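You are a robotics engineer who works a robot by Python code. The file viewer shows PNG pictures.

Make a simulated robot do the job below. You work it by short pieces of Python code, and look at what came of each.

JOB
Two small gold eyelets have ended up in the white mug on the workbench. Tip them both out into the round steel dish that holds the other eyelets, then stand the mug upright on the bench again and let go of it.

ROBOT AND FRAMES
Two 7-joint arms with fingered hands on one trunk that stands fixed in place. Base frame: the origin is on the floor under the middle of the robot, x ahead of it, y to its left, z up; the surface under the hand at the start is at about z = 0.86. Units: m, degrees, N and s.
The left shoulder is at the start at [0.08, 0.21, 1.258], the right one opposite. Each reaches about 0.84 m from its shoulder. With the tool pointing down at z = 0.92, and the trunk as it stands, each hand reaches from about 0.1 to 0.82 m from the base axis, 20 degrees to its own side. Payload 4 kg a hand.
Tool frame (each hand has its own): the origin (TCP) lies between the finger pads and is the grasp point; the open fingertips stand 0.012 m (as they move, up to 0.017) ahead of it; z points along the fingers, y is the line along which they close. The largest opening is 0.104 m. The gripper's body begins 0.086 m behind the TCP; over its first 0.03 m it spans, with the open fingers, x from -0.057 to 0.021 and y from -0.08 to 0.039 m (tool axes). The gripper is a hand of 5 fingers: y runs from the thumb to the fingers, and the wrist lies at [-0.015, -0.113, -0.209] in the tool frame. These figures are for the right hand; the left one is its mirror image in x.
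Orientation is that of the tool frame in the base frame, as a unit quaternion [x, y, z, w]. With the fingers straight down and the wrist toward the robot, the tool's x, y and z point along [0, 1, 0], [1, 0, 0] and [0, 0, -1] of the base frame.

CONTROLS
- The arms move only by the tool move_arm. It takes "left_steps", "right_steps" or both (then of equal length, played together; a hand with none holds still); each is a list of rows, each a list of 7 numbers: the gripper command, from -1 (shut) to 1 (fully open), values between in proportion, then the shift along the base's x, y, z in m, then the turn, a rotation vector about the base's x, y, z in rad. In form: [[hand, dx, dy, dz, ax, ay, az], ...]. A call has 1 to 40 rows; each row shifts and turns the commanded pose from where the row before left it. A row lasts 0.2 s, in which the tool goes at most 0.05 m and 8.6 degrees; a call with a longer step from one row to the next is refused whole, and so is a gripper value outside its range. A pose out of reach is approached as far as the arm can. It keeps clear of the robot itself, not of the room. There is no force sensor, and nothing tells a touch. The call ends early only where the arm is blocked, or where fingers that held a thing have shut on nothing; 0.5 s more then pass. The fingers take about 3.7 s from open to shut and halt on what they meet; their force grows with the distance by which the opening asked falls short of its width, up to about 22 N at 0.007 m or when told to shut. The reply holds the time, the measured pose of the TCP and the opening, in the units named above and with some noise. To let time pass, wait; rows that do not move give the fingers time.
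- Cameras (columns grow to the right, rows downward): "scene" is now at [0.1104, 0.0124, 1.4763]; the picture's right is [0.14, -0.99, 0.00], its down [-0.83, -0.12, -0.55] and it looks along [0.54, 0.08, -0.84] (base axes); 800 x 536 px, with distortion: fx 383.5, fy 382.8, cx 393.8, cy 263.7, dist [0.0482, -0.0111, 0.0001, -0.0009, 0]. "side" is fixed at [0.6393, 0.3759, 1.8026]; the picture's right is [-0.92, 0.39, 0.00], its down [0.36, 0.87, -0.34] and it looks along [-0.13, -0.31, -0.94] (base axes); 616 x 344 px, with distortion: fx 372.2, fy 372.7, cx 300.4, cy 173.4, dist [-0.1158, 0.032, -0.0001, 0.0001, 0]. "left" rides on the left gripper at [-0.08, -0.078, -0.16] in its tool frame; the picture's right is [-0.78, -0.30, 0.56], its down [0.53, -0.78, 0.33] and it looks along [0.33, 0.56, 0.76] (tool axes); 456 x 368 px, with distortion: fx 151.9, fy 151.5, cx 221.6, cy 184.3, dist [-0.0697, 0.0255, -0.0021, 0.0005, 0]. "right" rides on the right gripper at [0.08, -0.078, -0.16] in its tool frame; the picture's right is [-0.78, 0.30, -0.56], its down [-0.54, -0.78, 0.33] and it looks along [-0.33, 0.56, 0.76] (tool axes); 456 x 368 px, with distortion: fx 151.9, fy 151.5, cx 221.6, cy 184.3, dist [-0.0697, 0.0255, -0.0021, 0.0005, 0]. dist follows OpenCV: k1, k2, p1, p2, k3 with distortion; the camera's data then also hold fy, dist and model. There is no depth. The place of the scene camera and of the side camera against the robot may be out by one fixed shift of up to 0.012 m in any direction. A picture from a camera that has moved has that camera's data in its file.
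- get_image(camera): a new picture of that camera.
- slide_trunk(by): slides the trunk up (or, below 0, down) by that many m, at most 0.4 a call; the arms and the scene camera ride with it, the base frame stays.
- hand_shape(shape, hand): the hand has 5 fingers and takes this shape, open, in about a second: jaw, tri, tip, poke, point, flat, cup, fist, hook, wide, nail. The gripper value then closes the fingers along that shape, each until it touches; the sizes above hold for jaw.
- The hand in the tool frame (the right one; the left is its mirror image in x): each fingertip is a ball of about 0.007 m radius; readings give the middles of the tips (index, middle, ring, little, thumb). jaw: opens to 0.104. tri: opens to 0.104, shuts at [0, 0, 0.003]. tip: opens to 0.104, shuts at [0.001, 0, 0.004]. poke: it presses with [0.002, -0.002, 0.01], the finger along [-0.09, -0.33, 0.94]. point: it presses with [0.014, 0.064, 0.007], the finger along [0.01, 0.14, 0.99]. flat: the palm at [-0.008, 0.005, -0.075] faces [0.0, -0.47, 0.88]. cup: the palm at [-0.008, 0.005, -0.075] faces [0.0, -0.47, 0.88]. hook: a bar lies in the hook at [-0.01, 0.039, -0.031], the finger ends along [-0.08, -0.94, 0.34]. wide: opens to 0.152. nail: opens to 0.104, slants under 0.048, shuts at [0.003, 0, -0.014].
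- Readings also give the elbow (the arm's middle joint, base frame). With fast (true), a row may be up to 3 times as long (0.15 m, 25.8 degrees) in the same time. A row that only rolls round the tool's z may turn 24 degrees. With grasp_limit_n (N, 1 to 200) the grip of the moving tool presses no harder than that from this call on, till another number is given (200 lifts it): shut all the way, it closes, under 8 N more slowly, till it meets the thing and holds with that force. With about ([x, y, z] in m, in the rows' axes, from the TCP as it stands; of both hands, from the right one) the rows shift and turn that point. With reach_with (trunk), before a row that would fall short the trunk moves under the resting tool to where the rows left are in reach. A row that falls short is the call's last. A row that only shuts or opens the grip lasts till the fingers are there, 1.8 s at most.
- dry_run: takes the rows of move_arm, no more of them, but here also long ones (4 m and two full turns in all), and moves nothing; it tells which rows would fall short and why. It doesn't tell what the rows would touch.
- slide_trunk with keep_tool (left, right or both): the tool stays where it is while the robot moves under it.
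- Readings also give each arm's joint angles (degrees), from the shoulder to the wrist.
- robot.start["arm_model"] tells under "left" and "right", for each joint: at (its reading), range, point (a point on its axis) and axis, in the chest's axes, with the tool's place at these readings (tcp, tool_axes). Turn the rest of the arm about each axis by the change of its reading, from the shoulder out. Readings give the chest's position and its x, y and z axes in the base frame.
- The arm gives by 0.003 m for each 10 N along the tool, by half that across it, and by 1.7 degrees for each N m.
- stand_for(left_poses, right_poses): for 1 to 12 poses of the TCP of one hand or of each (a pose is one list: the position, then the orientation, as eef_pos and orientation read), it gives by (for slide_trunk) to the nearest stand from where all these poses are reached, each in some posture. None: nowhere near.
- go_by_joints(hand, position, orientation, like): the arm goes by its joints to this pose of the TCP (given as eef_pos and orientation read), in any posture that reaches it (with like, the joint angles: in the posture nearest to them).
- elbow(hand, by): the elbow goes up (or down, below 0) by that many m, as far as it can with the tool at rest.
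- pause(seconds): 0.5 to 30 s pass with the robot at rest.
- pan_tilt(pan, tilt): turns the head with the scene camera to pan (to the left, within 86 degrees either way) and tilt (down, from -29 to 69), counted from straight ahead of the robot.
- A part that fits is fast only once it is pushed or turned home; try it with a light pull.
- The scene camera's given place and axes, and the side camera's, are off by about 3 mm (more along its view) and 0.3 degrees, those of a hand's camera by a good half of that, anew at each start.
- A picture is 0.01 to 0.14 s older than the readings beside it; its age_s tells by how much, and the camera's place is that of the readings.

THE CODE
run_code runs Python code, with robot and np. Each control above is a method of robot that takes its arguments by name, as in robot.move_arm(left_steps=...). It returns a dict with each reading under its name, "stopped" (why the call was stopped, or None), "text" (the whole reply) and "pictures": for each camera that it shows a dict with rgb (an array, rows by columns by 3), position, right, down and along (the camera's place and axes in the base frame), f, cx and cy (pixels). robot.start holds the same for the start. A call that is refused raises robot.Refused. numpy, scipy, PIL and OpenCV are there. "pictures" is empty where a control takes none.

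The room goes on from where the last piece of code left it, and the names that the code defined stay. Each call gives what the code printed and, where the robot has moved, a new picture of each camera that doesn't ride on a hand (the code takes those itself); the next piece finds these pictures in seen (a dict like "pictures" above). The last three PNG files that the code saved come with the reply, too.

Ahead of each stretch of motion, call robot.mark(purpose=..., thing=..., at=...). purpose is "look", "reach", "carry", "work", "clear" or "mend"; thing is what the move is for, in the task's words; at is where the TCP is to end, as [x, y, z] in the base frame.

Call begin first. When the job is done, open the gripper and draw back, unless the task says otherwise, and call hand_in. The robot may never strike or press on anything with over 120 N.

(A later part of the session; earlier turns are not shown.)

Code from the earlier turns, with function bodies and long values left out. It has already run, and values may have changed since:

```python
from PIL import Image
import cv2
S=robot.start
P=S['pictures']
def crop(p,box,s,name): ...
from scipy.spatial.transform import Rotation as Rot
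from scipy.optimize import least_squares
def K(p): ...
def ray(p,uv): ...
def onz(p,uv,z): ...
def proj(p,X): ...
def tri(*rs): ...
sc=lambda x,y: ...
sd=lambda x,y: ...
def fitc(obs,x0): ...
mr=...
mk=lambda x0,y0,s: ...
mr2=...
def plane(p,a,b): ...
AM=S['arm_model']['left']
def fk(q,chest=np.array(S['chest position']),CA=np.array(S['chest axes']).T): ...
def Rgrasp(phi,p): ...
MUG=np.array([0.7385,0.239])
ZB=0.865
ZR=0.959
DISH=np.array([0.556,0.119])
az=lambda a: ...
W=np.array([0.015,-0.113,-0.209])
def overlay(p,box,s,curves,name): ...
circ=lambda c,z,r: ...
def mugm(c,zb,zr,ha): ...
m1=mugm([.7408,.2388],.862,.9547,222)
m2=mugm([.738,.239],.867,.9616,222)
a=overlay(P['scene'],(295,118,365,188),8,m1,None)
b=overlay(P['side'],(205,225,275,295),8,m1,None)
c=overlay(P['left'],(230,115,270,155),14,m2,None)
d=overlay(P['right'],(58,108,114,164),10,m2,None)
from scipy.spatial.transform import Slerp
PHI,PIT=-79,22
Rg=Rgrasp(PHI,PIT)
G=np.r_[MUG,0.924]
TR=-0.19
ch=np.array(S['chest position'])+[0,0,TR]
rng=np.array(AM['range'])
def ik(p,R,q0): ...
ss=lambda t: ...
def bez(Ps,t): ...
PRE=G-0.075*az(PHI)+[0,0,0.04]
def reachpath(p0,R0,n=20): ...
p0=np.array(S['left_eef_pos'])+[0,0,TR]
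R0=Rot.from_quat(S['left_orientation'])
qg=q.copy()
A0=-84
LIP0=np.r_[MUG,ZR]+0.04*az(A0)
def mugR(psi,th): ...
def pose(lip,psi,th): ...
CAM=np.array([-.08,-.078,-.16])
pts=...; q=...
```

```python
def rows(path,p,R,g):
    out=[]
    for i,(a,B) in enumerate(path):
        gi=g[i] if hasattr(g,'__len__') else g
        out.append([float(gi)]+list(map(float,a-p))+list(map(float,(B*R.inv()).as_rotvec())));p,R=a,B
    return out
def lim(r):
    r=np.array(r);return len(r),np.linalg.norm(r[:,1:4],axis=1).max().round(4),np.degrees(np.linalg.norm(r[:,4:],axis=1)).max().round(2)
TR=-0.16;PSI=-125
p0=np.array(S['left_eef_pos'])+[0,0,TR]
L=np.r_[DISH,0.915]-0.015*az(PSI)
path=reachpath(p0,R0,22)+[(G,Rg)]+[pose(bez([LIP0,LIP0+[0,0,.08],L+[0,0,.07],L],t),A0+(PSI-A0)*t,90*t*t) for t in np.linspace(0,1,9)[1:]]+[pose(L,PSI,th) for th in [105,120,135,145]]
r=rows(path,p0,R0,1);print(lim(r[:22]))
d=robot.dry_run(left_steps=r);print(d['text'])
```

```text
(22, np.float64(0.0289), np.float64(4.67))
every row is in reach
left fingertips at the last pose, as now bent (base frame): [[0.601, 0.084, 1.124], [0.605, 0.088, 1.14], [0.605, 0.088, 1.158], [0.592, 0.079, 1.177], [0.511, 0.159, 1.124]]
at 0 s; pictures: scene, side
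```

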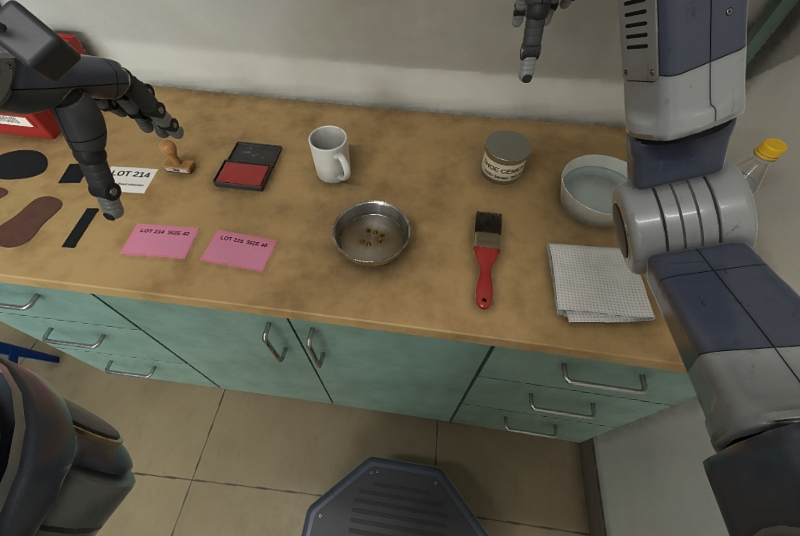

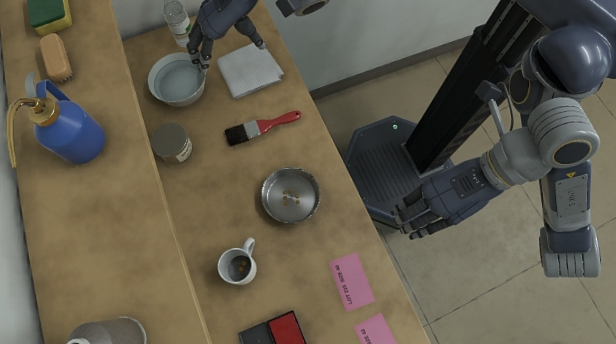

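```python
robot.mark(purpose="reach",thing="white mug",at=[float(v) for v in G])
r=robot.slide_trunk(by=TR);print(r['text'])
def cur(r): return np.array(r['left_eef_pos']),Rot.from_quat(r['left_orientation'])
if not r['stopped']:
    p0,R0=cur(r)
    rw=rows(reachpath(p0,R0,17),p0,R0,1);print(lim(rw))
    d=robot.dry_run(left_steps=rw);print(d['text'])
    if 'every row is in reach' in d['text']:
        r=robot.move_arm(left_steps=rw);print(r['text'])
def img(c):
    return robot.get_image(camera=c)['pictures'][c]
PL=img('left');crop(PL,(0,0,456,368),2,'l.png')
```

```text
clock: 2.4
left_eef_pos: [0.3724, 0.3077, 1.0422]
left_orientation: [0.707, 0.707, -0.001, 0.0]
left_grip_width: 0.1039
left_shape: jaw
left_fingertips: [[-0.006, 0.0582, 0.0028], [0.0111, 0.0595, 0.0048], [0.0288, 0.0596, 0.0004], [0.0432, 0.0574, -0.0185], [-0.0004, -0.0581, 0.0012]]
left_joint angles: [70.7, 77.4, -35.0, 121.4, 79.2, -115.3, 33.4]
left_elbow: [0.1649, 0.4875, 1.019]
right_eef_pos: [0.5862, -0.0724, 1.0845]
right_orientation: [0.707, 0.707, -0.001, 0.0]
right_grip_width: 0.1036
right_shape: jaw
right_fingertips: [[0.0055, 0.0583, 0.0033], [-0.0105, 0.0587, 0.0037], [-0.028, 0.0587, 0.0002], [-0.0428, 0.0572, -0.0191], [0.0004, -0.0586, 0.0028]]
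right_joint angles: [-0.6, 82.0, -25.3, 74.5, 19.2, -115.4, 27.4]
right_elbow: [0.3756, -0.2135, 1.038]
trunk travel left (down, up): [-0.473, 0.367]
chest position: [0.0025, 0.0009, 1.0996]
chest axes: [[1.0, 0.0, -0.0024], [0.0, 1.0, -0.001], [0.0024, 0.001, 1.0]]
head pan, tilt: [8.0, 56.5]
(17, np.float64(0.0377), np.float64(6.06))
every row is in reach
left fingertips at the last pose, as now bent (base frame): [[0.781, 0.318, 0.969], [0.781, 0.324, 0.952], [0.78, 0.334, 0.938], [0.773, 0.356, 0.931], [0.666, 0.299, 0.963]]
clock: 6.7
left_eef_pos: [0.7218, 0.3112, 0.965]
left_orientation: [0.526, 0.641, -0.355, 0.431]
left_grip_width: 0.1039
left_shape: jaw
left_fingertips: [[-0.006, 0.0582, 0.0028], [0.0111, 0.0595, 0.0048], [0.0288, 0.0596, 0.0004], [0.0432, 0.0574, -0.0185], [-0.0004, -0.0581, 0.0012]]
left_joint angles: [37.3, 69.3, -30.2, 32.2, 95.2, -65.5, 3.4]
left_elbow: [0.2924, 0.3831, 0.9753]
right_eef_pos: [0.587, -0.0723, 1.0842]
right_orientation: [0.707, 0.707, -0.001, 0.0]
right_grip_width: 0.1036
right_shape: jaw
right_fingertips: [[0.0055, 0.0583, 0.0033], [-0.0105, 0.0587, 0.0037], [-0.028, 0.0587, 0.0002], [-0.0428, 0.0572, -0.0191], [0.0004, -0.0586, 0.0028]]
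right_joint angles: [-0.6, 82.3, -25.2, 74.5, 19.2, -115.7, 27.4]
right_elbow: [0.3767, -0.2148, 1.0362]
left joints allow a turn about the tool's z of: [20.0, -60.0]
trunk travel left (down, up): [-0.473, 0.367]
chest position: [0.0042, 0.0012, 1.0968]
chest axes: [[1.0, 0.0, -0.0035], [0.0, 1.0, -0.001], [0.0035, 0.001, 1.0]]
head pan, tilt: [8.0, 56.5]
at 7 s; pictures: scene, side, l.png
```

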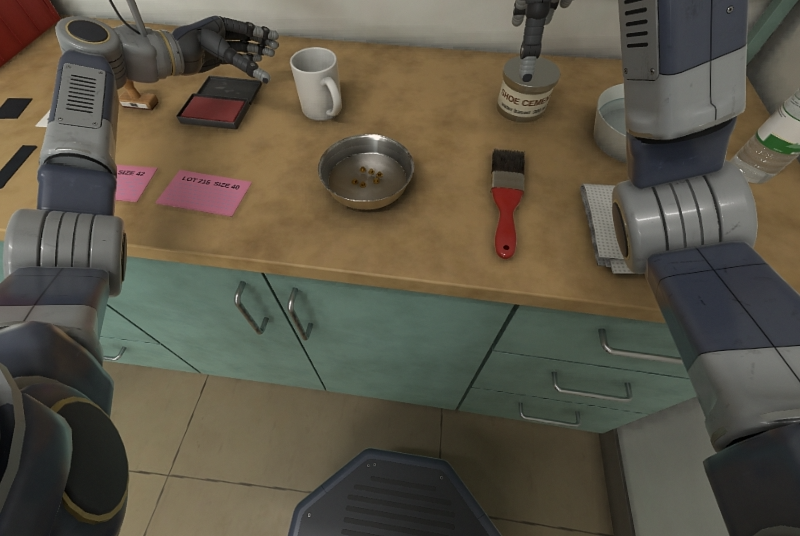

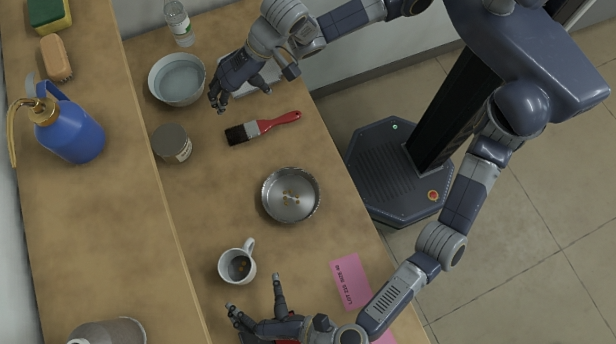

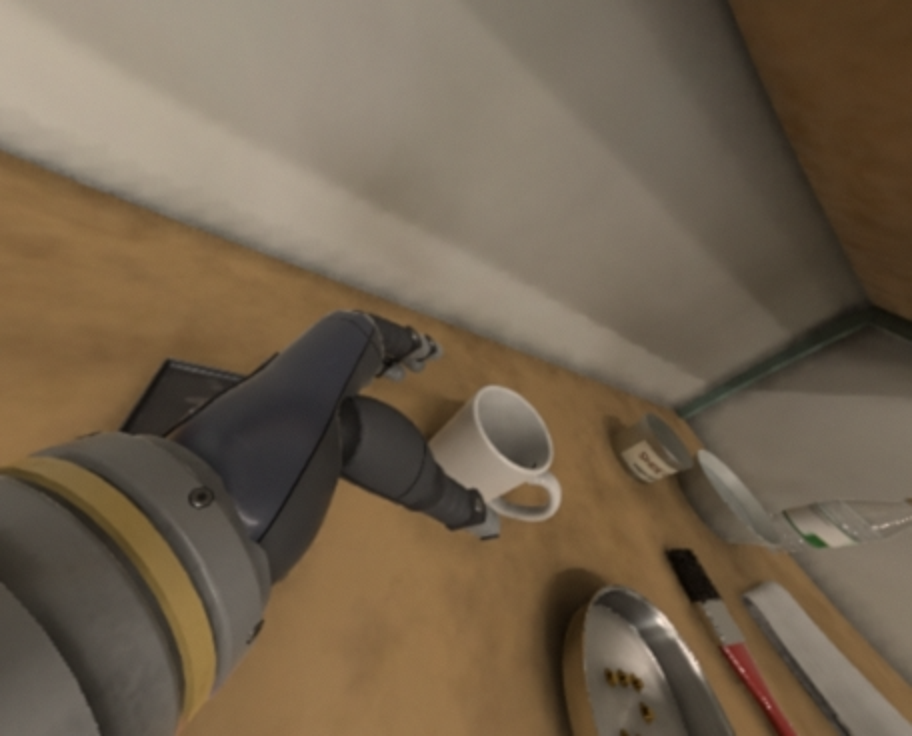

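```python
p,R=cur(r)
tips=p+R.apply(np.array(r['left_fingertips']))
m=mugm(MUG,ZB,ZR,221)+[(tips,(255,255,0))]
PR=img('right')
a=overlay(PL,(195,155,315,275),8,m,'a.png')
b=overlay(seen['side'],(205,224,325,344),8,m,'b.png')
c=overlay(seen['scene'],(200,10,360,130),7,m,'c.png')
```

```text
at 7 s; pictures: a.png, b.png, c.png
```

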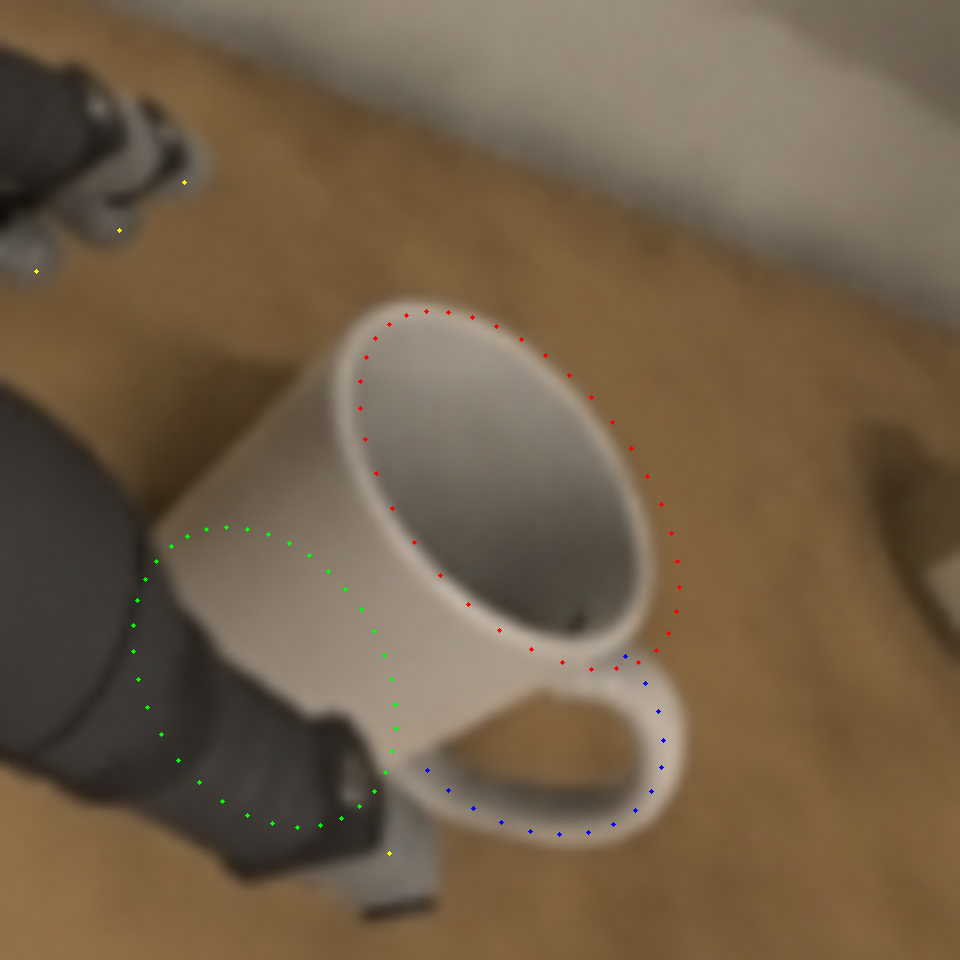

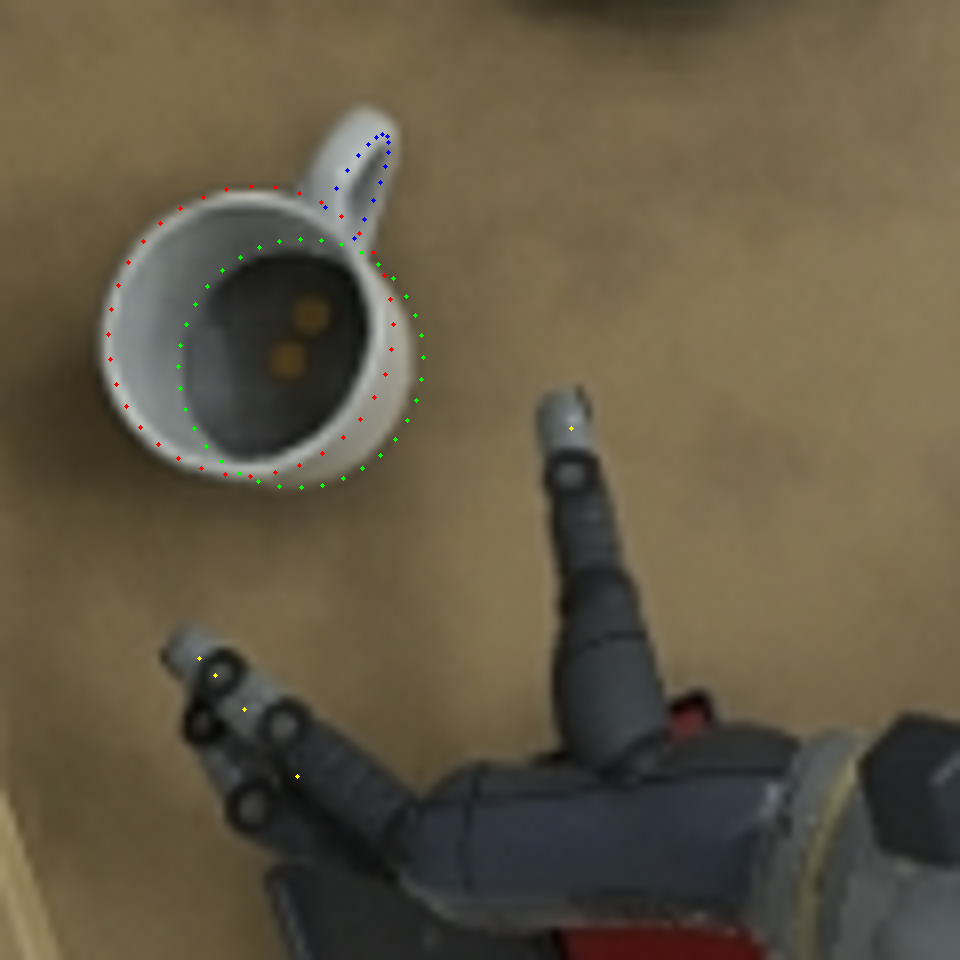

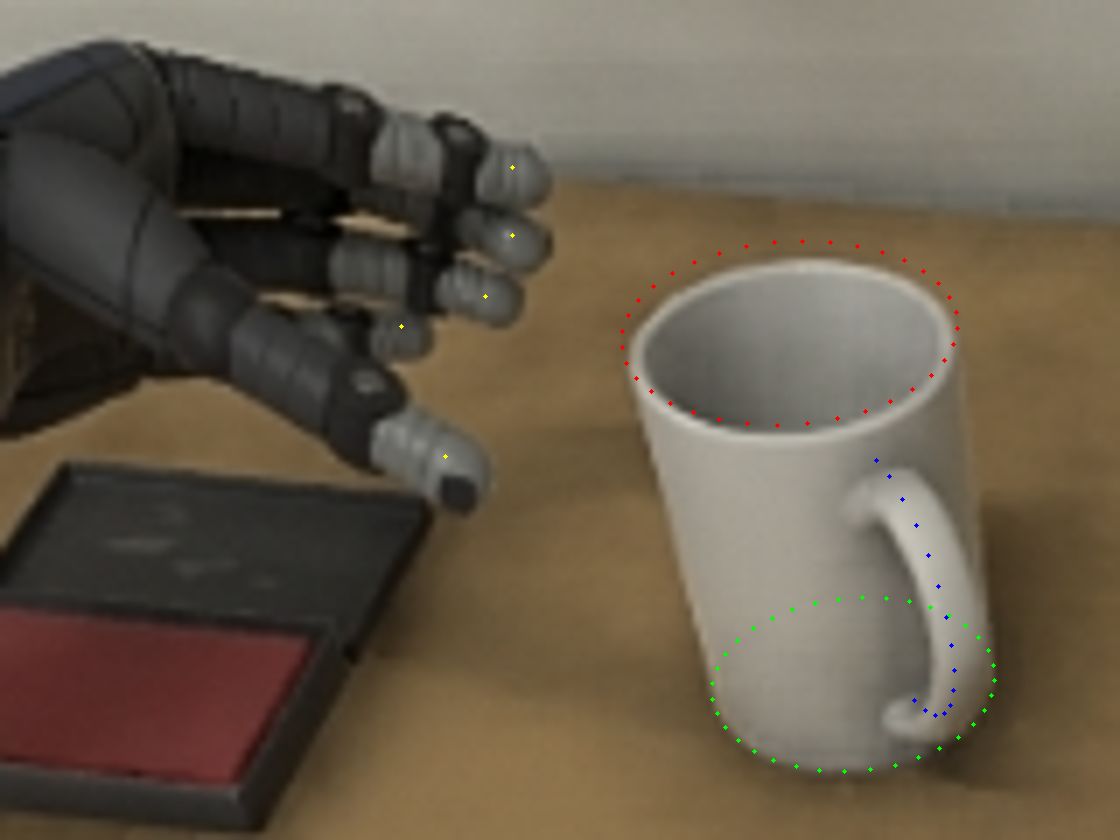

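```python
l8=mk(195,155,8);c7=mk(200,10,7)
mr3=[(PL,l8(*a)) for a in [(342,390),(365,328),(420,307),(500,335),(585,408),(635,495),(647,565),(625,630),(570,648),(490,622),(410,555),(360,470)]]
mr4=[(seen['scene'],c7(*a)) for a in [(637,358),(690,292),(805,262),(905,281),(948,335),(890,408),(780,436),(680,415)]]
print(fitc(mr3+mr[8:],[.74,.24,.95,.04]))
print(fitc(mr3+mr2,[.74,.24,.95,.04]))
print(fitc(mr3+mr4,[.74,.24,.95,.04]))
print(fitc(mr3+mr4+mr+mr2,[.74,.24,.95,.04]))
print(PL['position'],p+R.apply(CAM))
```

```text
(array([0.7423, 0.2394, 0.955 , 0.0387]), np.float64(0.002852721679093166))
(array([0.7419, 0.2413, 0.9565, 0.0384]), np.float64(0.002603037241009673))
(array([0.7429, 0.239 , 0.9537, 0.0387]), np.float64(0.0027091317898592024))
(array([0.7418, 0.2399, 0.9548, 0.0383]), np.float64(0.004247034141872434))
[0.6247 0.4125 1.0992] [0.6226 0.412  1.0994]
at 7 s; pictures: none, as the robot has not moved
```

```python
MUG=np.array([0.7415,0.240]);ZR=0.955;ZB=0.862
G=np.r_[MUG,0.919]
def brief(r):
    print({k:r[k] for k in ['stopped','clock','left_eef_pos','left_orientation','left_grip_width','left_fingertips','left_joint angles','left_elbow','chest position']})
robot.mark(purpose="reach",thing="white mug",at=[float(v) for v in G])
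p,R=cur(r)
sl=Slerp([0,1],Rot.concatenate([R,Rg]))
path=[(bez([p,G-0.04*az(PHI)+[0,0,.012],G],ss(t)),sl(ss(t))) for t in np.linspace(0,1,9)[1:]]
r=robot.move_arm(left_steps=rows(path,p,R,1));brief(r)
PL=img('left');crop(PL,(150,130,310,290),6,'l.png')
crop(img('side'),(195,214,325,344),7,'b.png');crop(img('scene'),(220,20,380,140),6,'c.png')
```

```text
{'stopped': None, 'clock': 8.7, 'left_eef_pos': [0.7434, 0.2409, 0.9178], 'left_orientation': [0.526, 0.642, -0.355, 0.431], 'left_grip_width': 0.1039, 'left_fingertips': [[-0.006, 0.0582, 0.0028], [0.0111, 0.0595, 0.0048], [0.0288, 0.0596, 0.0004], [0.0432, 0.0574, -0.0185], [-0.0004, -0.0581, 0.0012]], 'left_joint angles': [30.7, 63.0, -30.1, 35.2, 92.7, -57.0, 3.4], 'left_elbow': [0.2962, 0.3514, 0.9441], 'chest position': [0.0043, 0.001, 1.0968]}
at 9 s; pictures: scene, side, l.png, b.png, c.png
```

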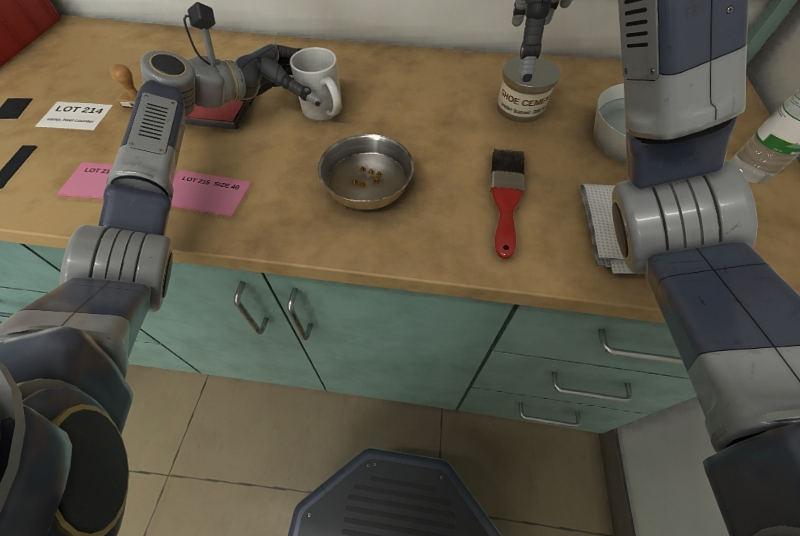

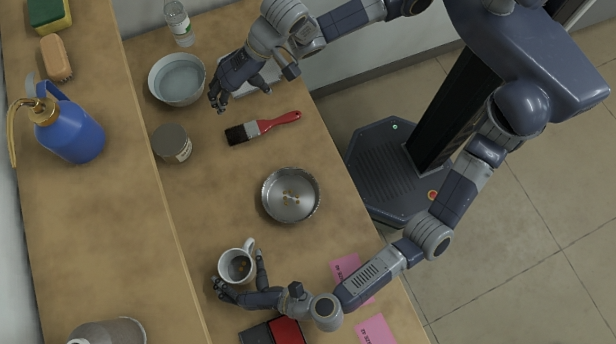

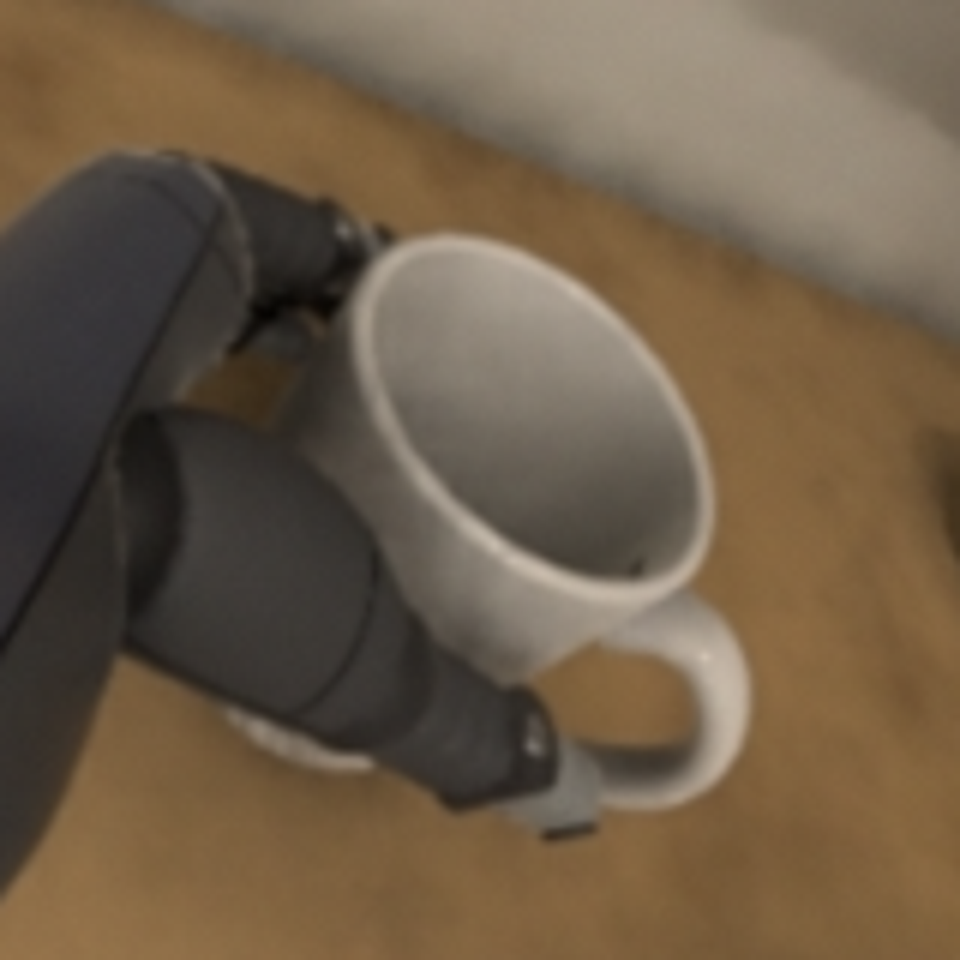

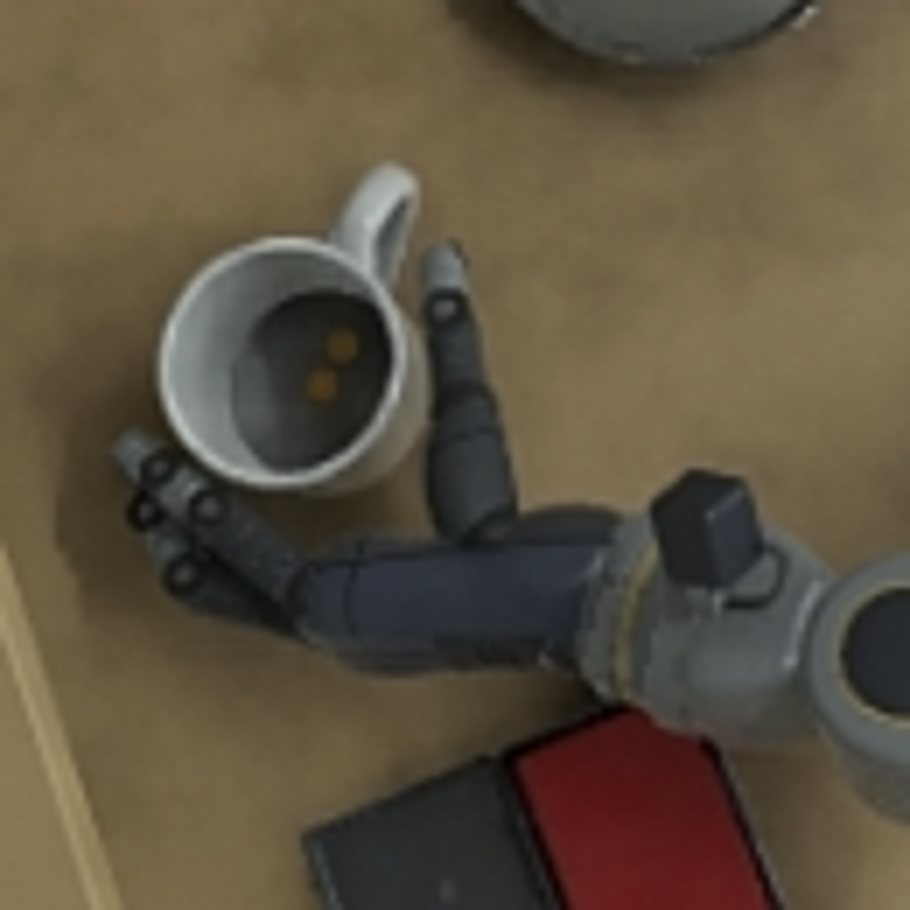

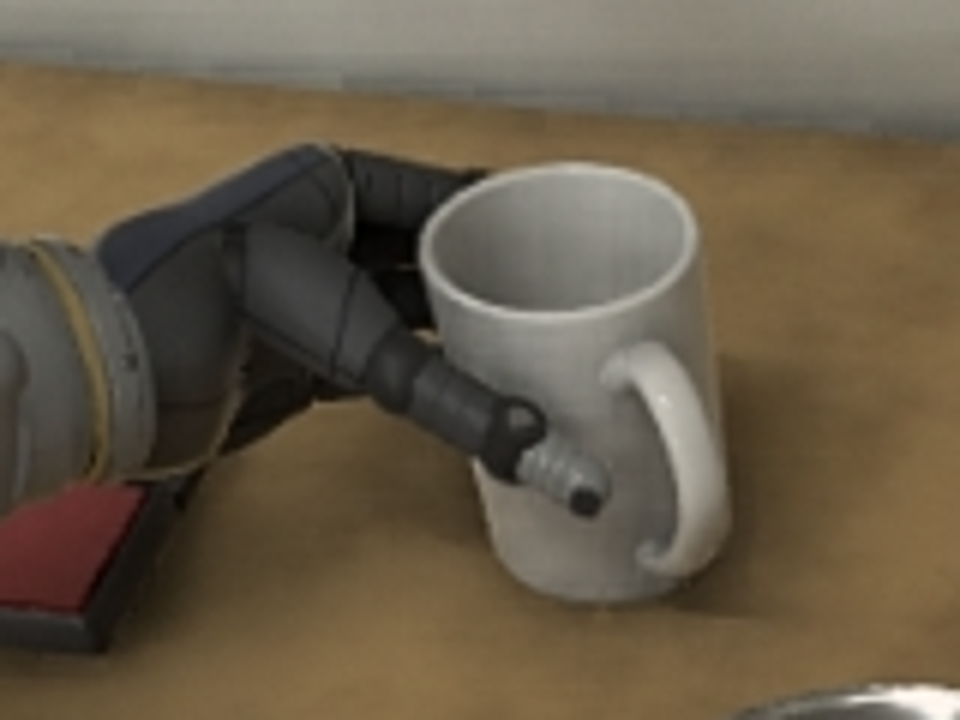

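```python
PL_open=PL
r=robot.move_arm(left_steps=[[-1,0,0,0,0,0,0]]);brief(r)
PL=img('left');crop(PL,(150,130,310,290),6,'l.png')
SD=img('side');SC=img('scene')
crop(SD,(195,214,325,344),7,'b.png');crop(SC,(220,20,380,140),6,'c.png')
```

```text
{'stopped': None, 'clock': 10.6, 'left_eef_pos': [0.7431, 0.2409, 0.9178], 'left_orientation': [0.526, 0.641, -0.355, 0.432], 'left_grip_width': 0.0699, 'left_fingertips': [[-0.0051, 0.0425, 0.0032], [0.0107, 0.0432, 0.0046], [0.0281, 0.0422, 0.0006], [0.043, 0.0389, -0.0119], [-0.0012, -0.0428, 0.0021]], 'left_joint angles': [30.7, 63.0, -30.0, 35.2, 92.7, -57.0, 3.3], 'left_elbow': [0.2962, 0.3514, 0.9441], 'chest position': [0.0041, 0.0009, 1.0968]}
at 11 s; pictures: scene, side, l.png, b.png, c.png
```

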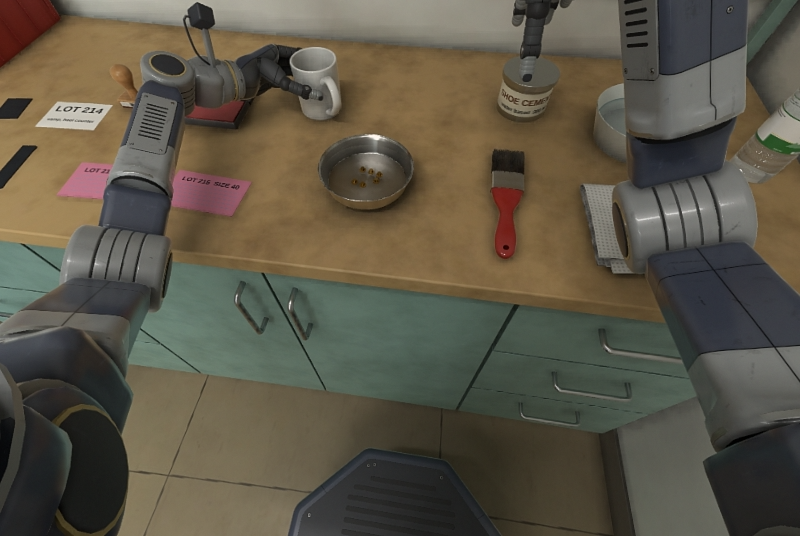

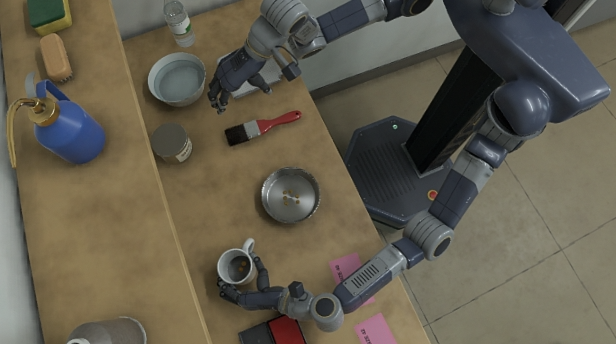

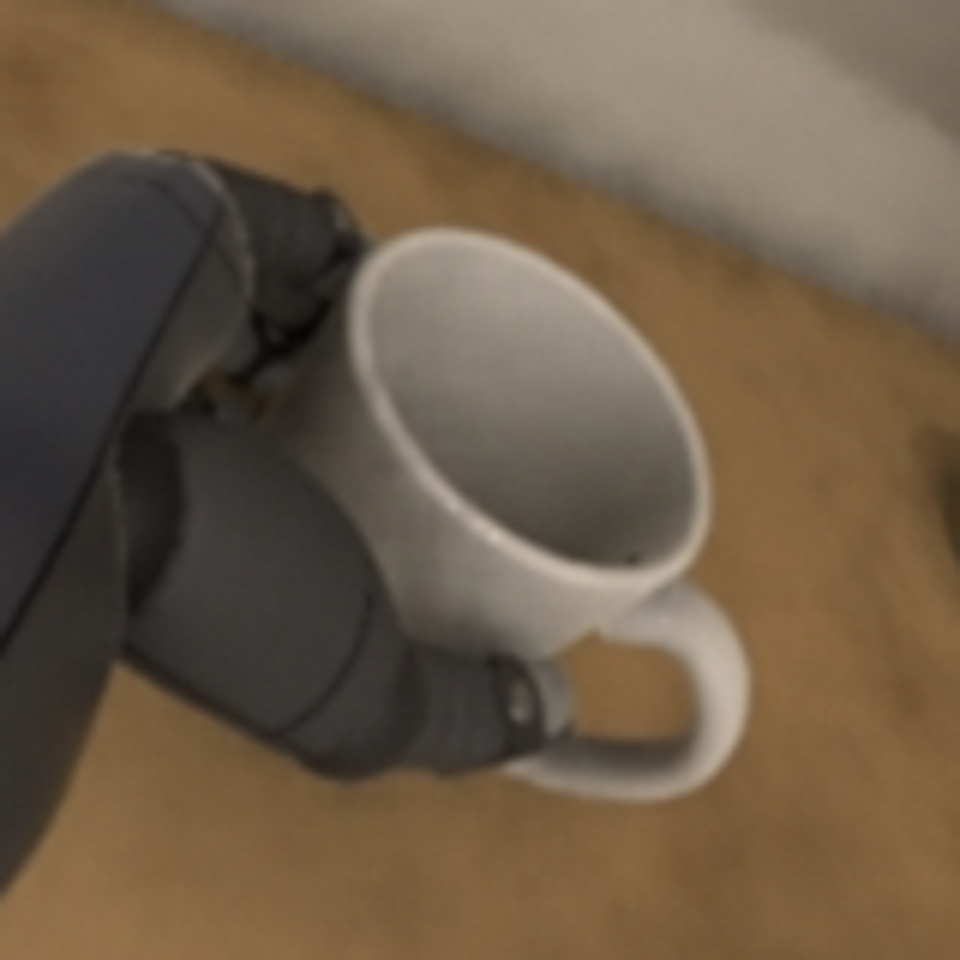

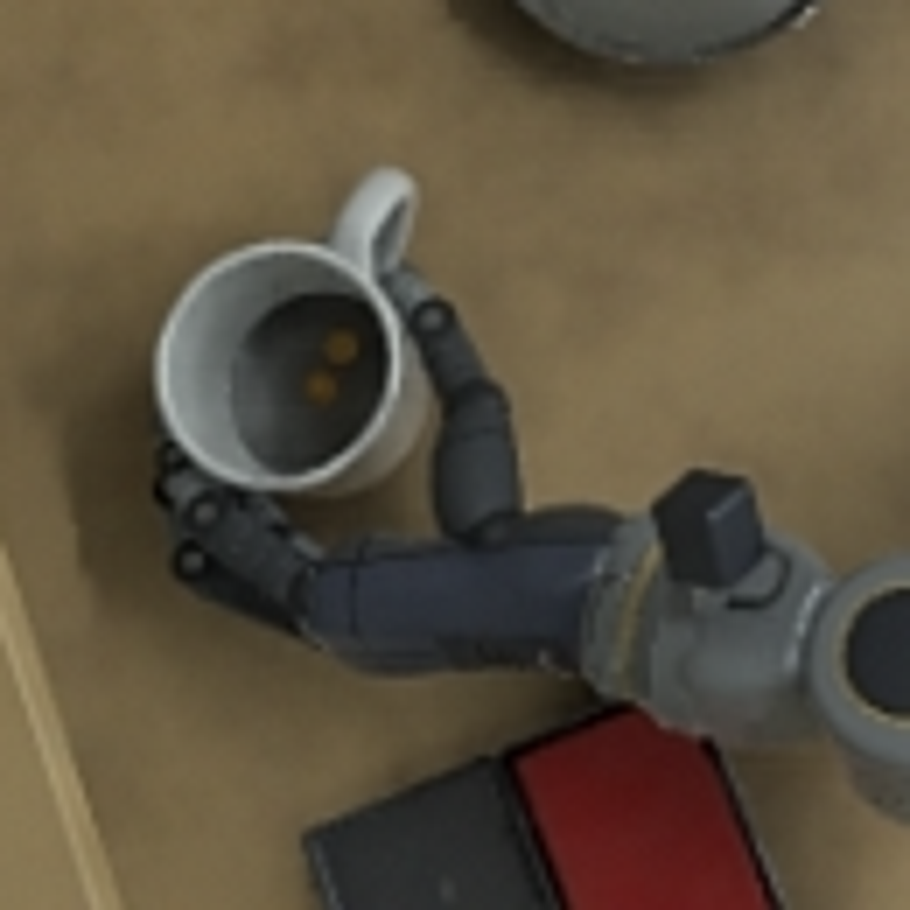

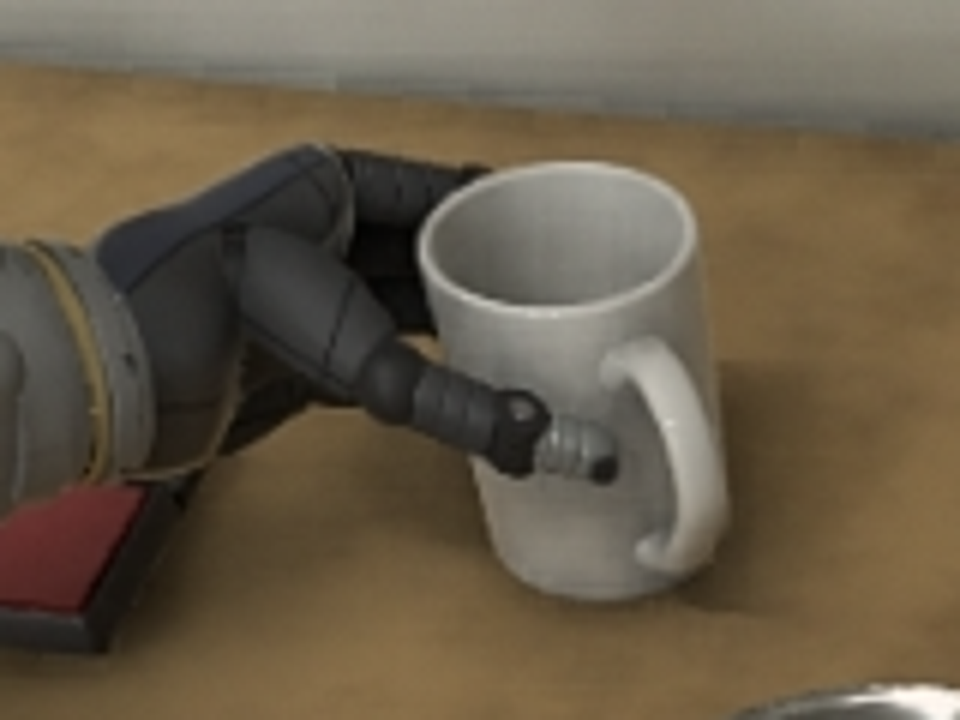

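```python
PL_grip=PL
Gm,Rgm=cur(r)
A0=-80;PSI=-125
LIP0=np.r_[MUG,ZR]+0.039*az(A0)
DISH=np.array([0.5575,0.119]);ZD=0.901
def pose(lip,psi,th):
    M=mugR(psi,th);return lip+M.apply(Gm-LIP0),M*Rgm
# mug points in tool frame
mp=[circ(MUG,z,0.037+0.003*(z-ZB)/(ZR-ZB)) for z in np.linspace(ZB,ZR,16)]
hc=np.array([np.r_[MUG,(ZB+ZR)/2+.003+.036*np.sin(t)]+(0.04+.038*np.cos(t)**.7)*az(221) for t in np.linspace(-1.57,1.57,25)])
mp=np.vstack(mp+[hc+.005*az(311),hc-.005*az(311)])
mpt=Rgm.inv().apply(mp-Gm)
rim=np.array([np.r_[DISH,ZD]+.0725*az(a) for a in range(0,360,2)])
from scipy.spatial.distance import cdist
def clr(p,R):
    X=p+R.apply(mpt);return round(cdist(X,rim).min(),4),round(X[:,2].min(),4)
def lipat(th):
    z=np.interp(th,[60,70,80,90,100,110,120,135,150],[0.958,0.942,0.927,0.915,0.908,0.902,0.898,0.897,0.899])
    b=np.interp(th,[60,100,135],[0.016,0.016,0.022])
    return np.r_[DISH,z]-b*az(PSI)
for th in range(60,146,5):
    p,R=pose(lipat(th),PSI,th);print(th,clr(p,R),p.round(3),'cam',(p+R.apply(CAM)).round(3))
def carry(t,TH=65):
    L=lipat(TH)
    return pose(bez([LIP0,LIP0+[0,0,.07],L+[0.03,0.02,.05],L],t),A0+(PSI-A0)*ss((t-.08)/.92),TH*np.clip((t-.15)/.85,0,1)**1.5)
def ease(n,a=0.2):
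    t=(np.arange(n)+.5)/n;v=np.minimum(1,np.minimum(t,1-t)/a);return np.cumsum(v)/v.sum()
pathc=[carry(t) for t in ease(20)]
for p,R in pathc: print(p.round(3),clr(p,R))
rw=rows(pathc,Gm,Rgm,-1);print(lim(rw))
print(robot.dry_run(left_steps=rows(pathc+[pose(lipat(th),PSI,th) for th in range(70,146,5)],Gm,Rgm,-1))['text'])
```

```text
60 (np.float64(0.0228), np.float64(0.9132)) [0.598 0.174 0.974] cam [0.499 0.172 1.142]
65 (np.float64(0.0221), np.float64(0.9125)) [0.597 0.172 0.97 ] cam [0.49  0.159 1.133]
70 (np.float64(0.0205), np.float64(0.9121)) [0.596 0.171 0.966] cam [0.481 0.146 1.122]
75 (np.float64(0.0188), np.float64(0.9124)) [0.595 0.169 0.963] cam [0.472 0.134 1.111]
80 (np.float64(0.0169), np.float64(0.9127)) [0.593 0.167 0.96 ] cam [0.463 0.121 1.098]
85 (np.float64(0.0139), np.float64(0.9114)) [0.591 0.164 0.957] cam [0.455 0.109 1.085]
90 (np.float64(0.0106), np.float64(0.9095)) [0.589 0.162 0.955] cam [0.447 0.098 1.071]
95 (np.float64(0.0093), np.float64(0.9095)) [0.587 0.159 0.954] cam [0.439 0.087 1.059]
100 (np.float64(0.0081), np.float64(0.907)) [0.585 0.155 0.953] cam [0.432 0.077 1.045]
105 (np.float64(0.0074), np.float64(0.904)) [0.583 0.153 0.953] cam [0.426 0.068 1.031]
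110 (np.float64(0.0062), np.float64(0.9011)) [0.581 0.15  0.952] cam [0.42  0.06  1.016]
115 (np.float64(0.006), np.float64(0.8991)) [0.579 0.147 0.952] cam [0.415 0.053 1.001]
120 (np.float64(0.0058), np.float64(0.8971)) [0.577 0.144 0.951] cam [0.411 0.047 0.985]
125 (np.float64(0.0071), np.float64(0.8968)) [0.575 0.141 0.951] cam [0.408 0.042 0.97 ]
130 (np.float64(0.0084), np.float64(0.8966)) [0.573 0.138 0.952] cam [0.405 0.038 0.955]
135 (np.float64(0.0094), np.float64(0.8963)) [0.571 0.135 0.951] cam [0.403 0.035 0.939]
140 (np.float64(0.0112), np.float64(0.897)) [0.568 0.131 0.952] cam [0.401 0.033 0.924]
145 (np.float64(0.013), np.float64(0.8978)) [0.565 0.127 0.952] cam [0.4   0.032 0.909]
[0.743 0.241 0.919] (np.float64(0.0705), np.float64(0.8636))
[0.743 0.241 0.924] (np.float64(0.0707), np.float64(0.8683))
[0.741 0.24  0.931] (np.float64(0.0701), np.float64(0.8754))
[0.737 0.239 0.94 ] (np.float64(0.0679), np.float64(0.8839))
[0.73  0.237 0.948] (np.float64(0.0642), np.float64(0.8918))
[0.722 0.235 0.955] (np.float64(0.0599), np.float64(0.898))
[0.712 0.232 0.962] (np.float64(0.0545), np.float64(0.9025))
[0.701 0.23  0.967] (np.float64(0.0494), np.float64(0.9058))
[0.69  0.226 0.971] (np.float64(0.0453), np.float64(0.9079))
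[0.679 0.222 0.974] (np.float64(0.0422), np.float64(0.9092))
[0.667 0.217 0.976] (np.float64(0.04), np.float64(0.9099))
[0.656 0.212 0.977] (np.float64(0.0384), np.float64(0.9102))
[0.645 0.206 0.977] (np.float64(0.0372), np.float64(0.9102))
[0.634 0.199 0.977] (np.float64(0.0359), np.float64(0.9102))
[0.623 0.192 0.976] (np.float64(0.0329), np.float64(0.9104))
[0.614 0.185 0.975] (np.float64(0.0283), np.float64(0.9107))
[0.606 0.179 0.973] (np.float64(0.0251), np.float64(0.9113))
[0.601 0.175 0.972] (np.float64(0.0232), np.float64(0.9119))
[0.598 0.173 0.971] (np.float64(0.0224), np.float64(0.9124))
[0.597 0.172 0.97 ] (np.float64(0.0221), np.float64(0.9125))
(20, np.float64(0.0128), np.float64(7.03))
every row is in reach
left fingertips at the last pose, as now bent (base frame): [[0.601, 0.104, 0.945], [0.604, 0.107, 0.962], [0.603, 0.107, 0.979], [0.595, 0.102, 0.997], [0.532, 0.154, 0.95]]
at 11 s; pictures: scene, side
```

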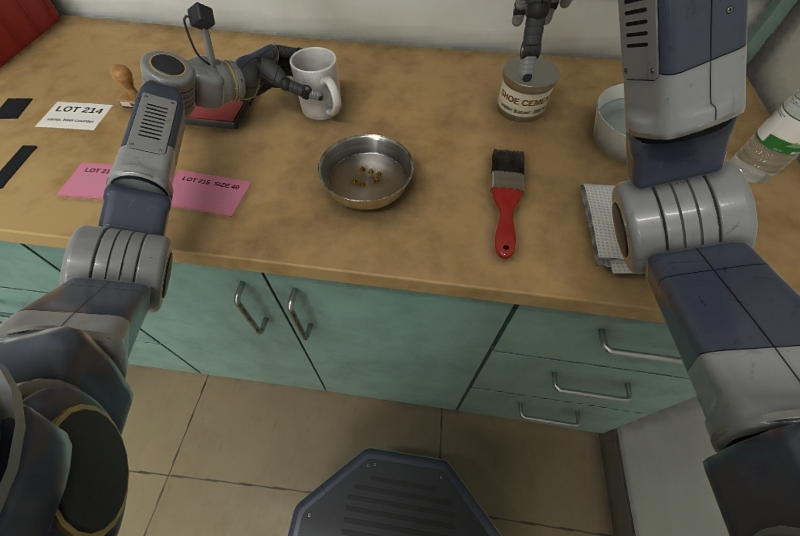

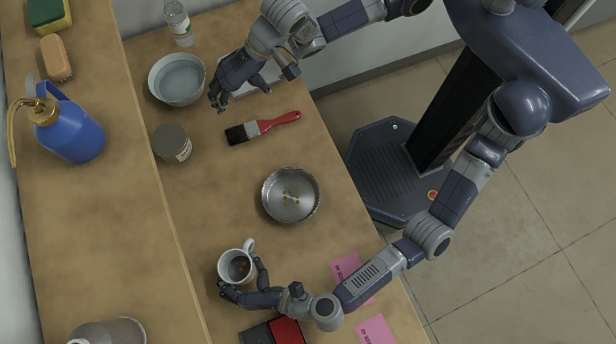

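```python
robot.mark(purpose="carry",thing="white mug",at=[float(v) for v in pathc[-1][0]])
r=robot.move_arm(left_steps=rw);brief(r)
def views():
    global PL,PR,SD,SC
    PL=img('left');PR=img('right');SD=img('side');SC=img('scene')
def box(p,X,h):
    u=proj(p,X)[0];return (int(u[0]-h),int(u[1]-h),int(u[0]-h)+2*h,int(u[1]-h)+2*h)
def show(ov=True):
    p,R=cur(r);rimt=p+R.apply(Rgm.inv().apply(circ(MUG,ZR,.0385)-Gm))
    m=[(rimt,(255,0,0)),(rim[::5],(0,255,0))] if ov else []
    C=np.r_[DISH,.91]
    overlay(PL,(190,140,370,320),5,m,'l.png')
    a=overlay(SC,box(SC,C,70),5,m,None);b=overlay(SD,box(SD,C,50),7,m,None)
    Image.fromarray(np.hstack([a,b])).save('b.png')
    overlay(PR,box(PR,C,70),6,m,'c.png')
views();show()
print(pathc[-1][0],np.degrees((cur(r)[1]*pathc[-1][1].inv()).as_rotvec()))
```

```text
{'stopped': None, 'clock': 14.9, 'left_eef_pos': [0.5957, 0.1731, 0.9712], 'left_orientation': [0.886, 0.463, -0.023, 0.021], 'left_grip_width': 0.0681, 'left_fingertips': [[-0.0051, 0.0425, 0.0032], [0.0097, 0.0444, 0.0039], [0.0273, 0.0427, 0.0], [0.0431, 0.0406, -0.0117], [-0.0001, -0.0434, 0.0036]], 'left_joint angles': [37.6, 76.7, -53.6, 77.8, 72.2, -83.3, -3.2], 'left_elbow': [0.3003, 0.3987, 1.017], 'chest position': [0.0051, -0.0, 1.0986]}
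[0.597  0.1724 0.9702] [-0.2705  0.4157 -0.3537]
at 15 s; pictures: scene, side, l.png, b.png, c.png
```

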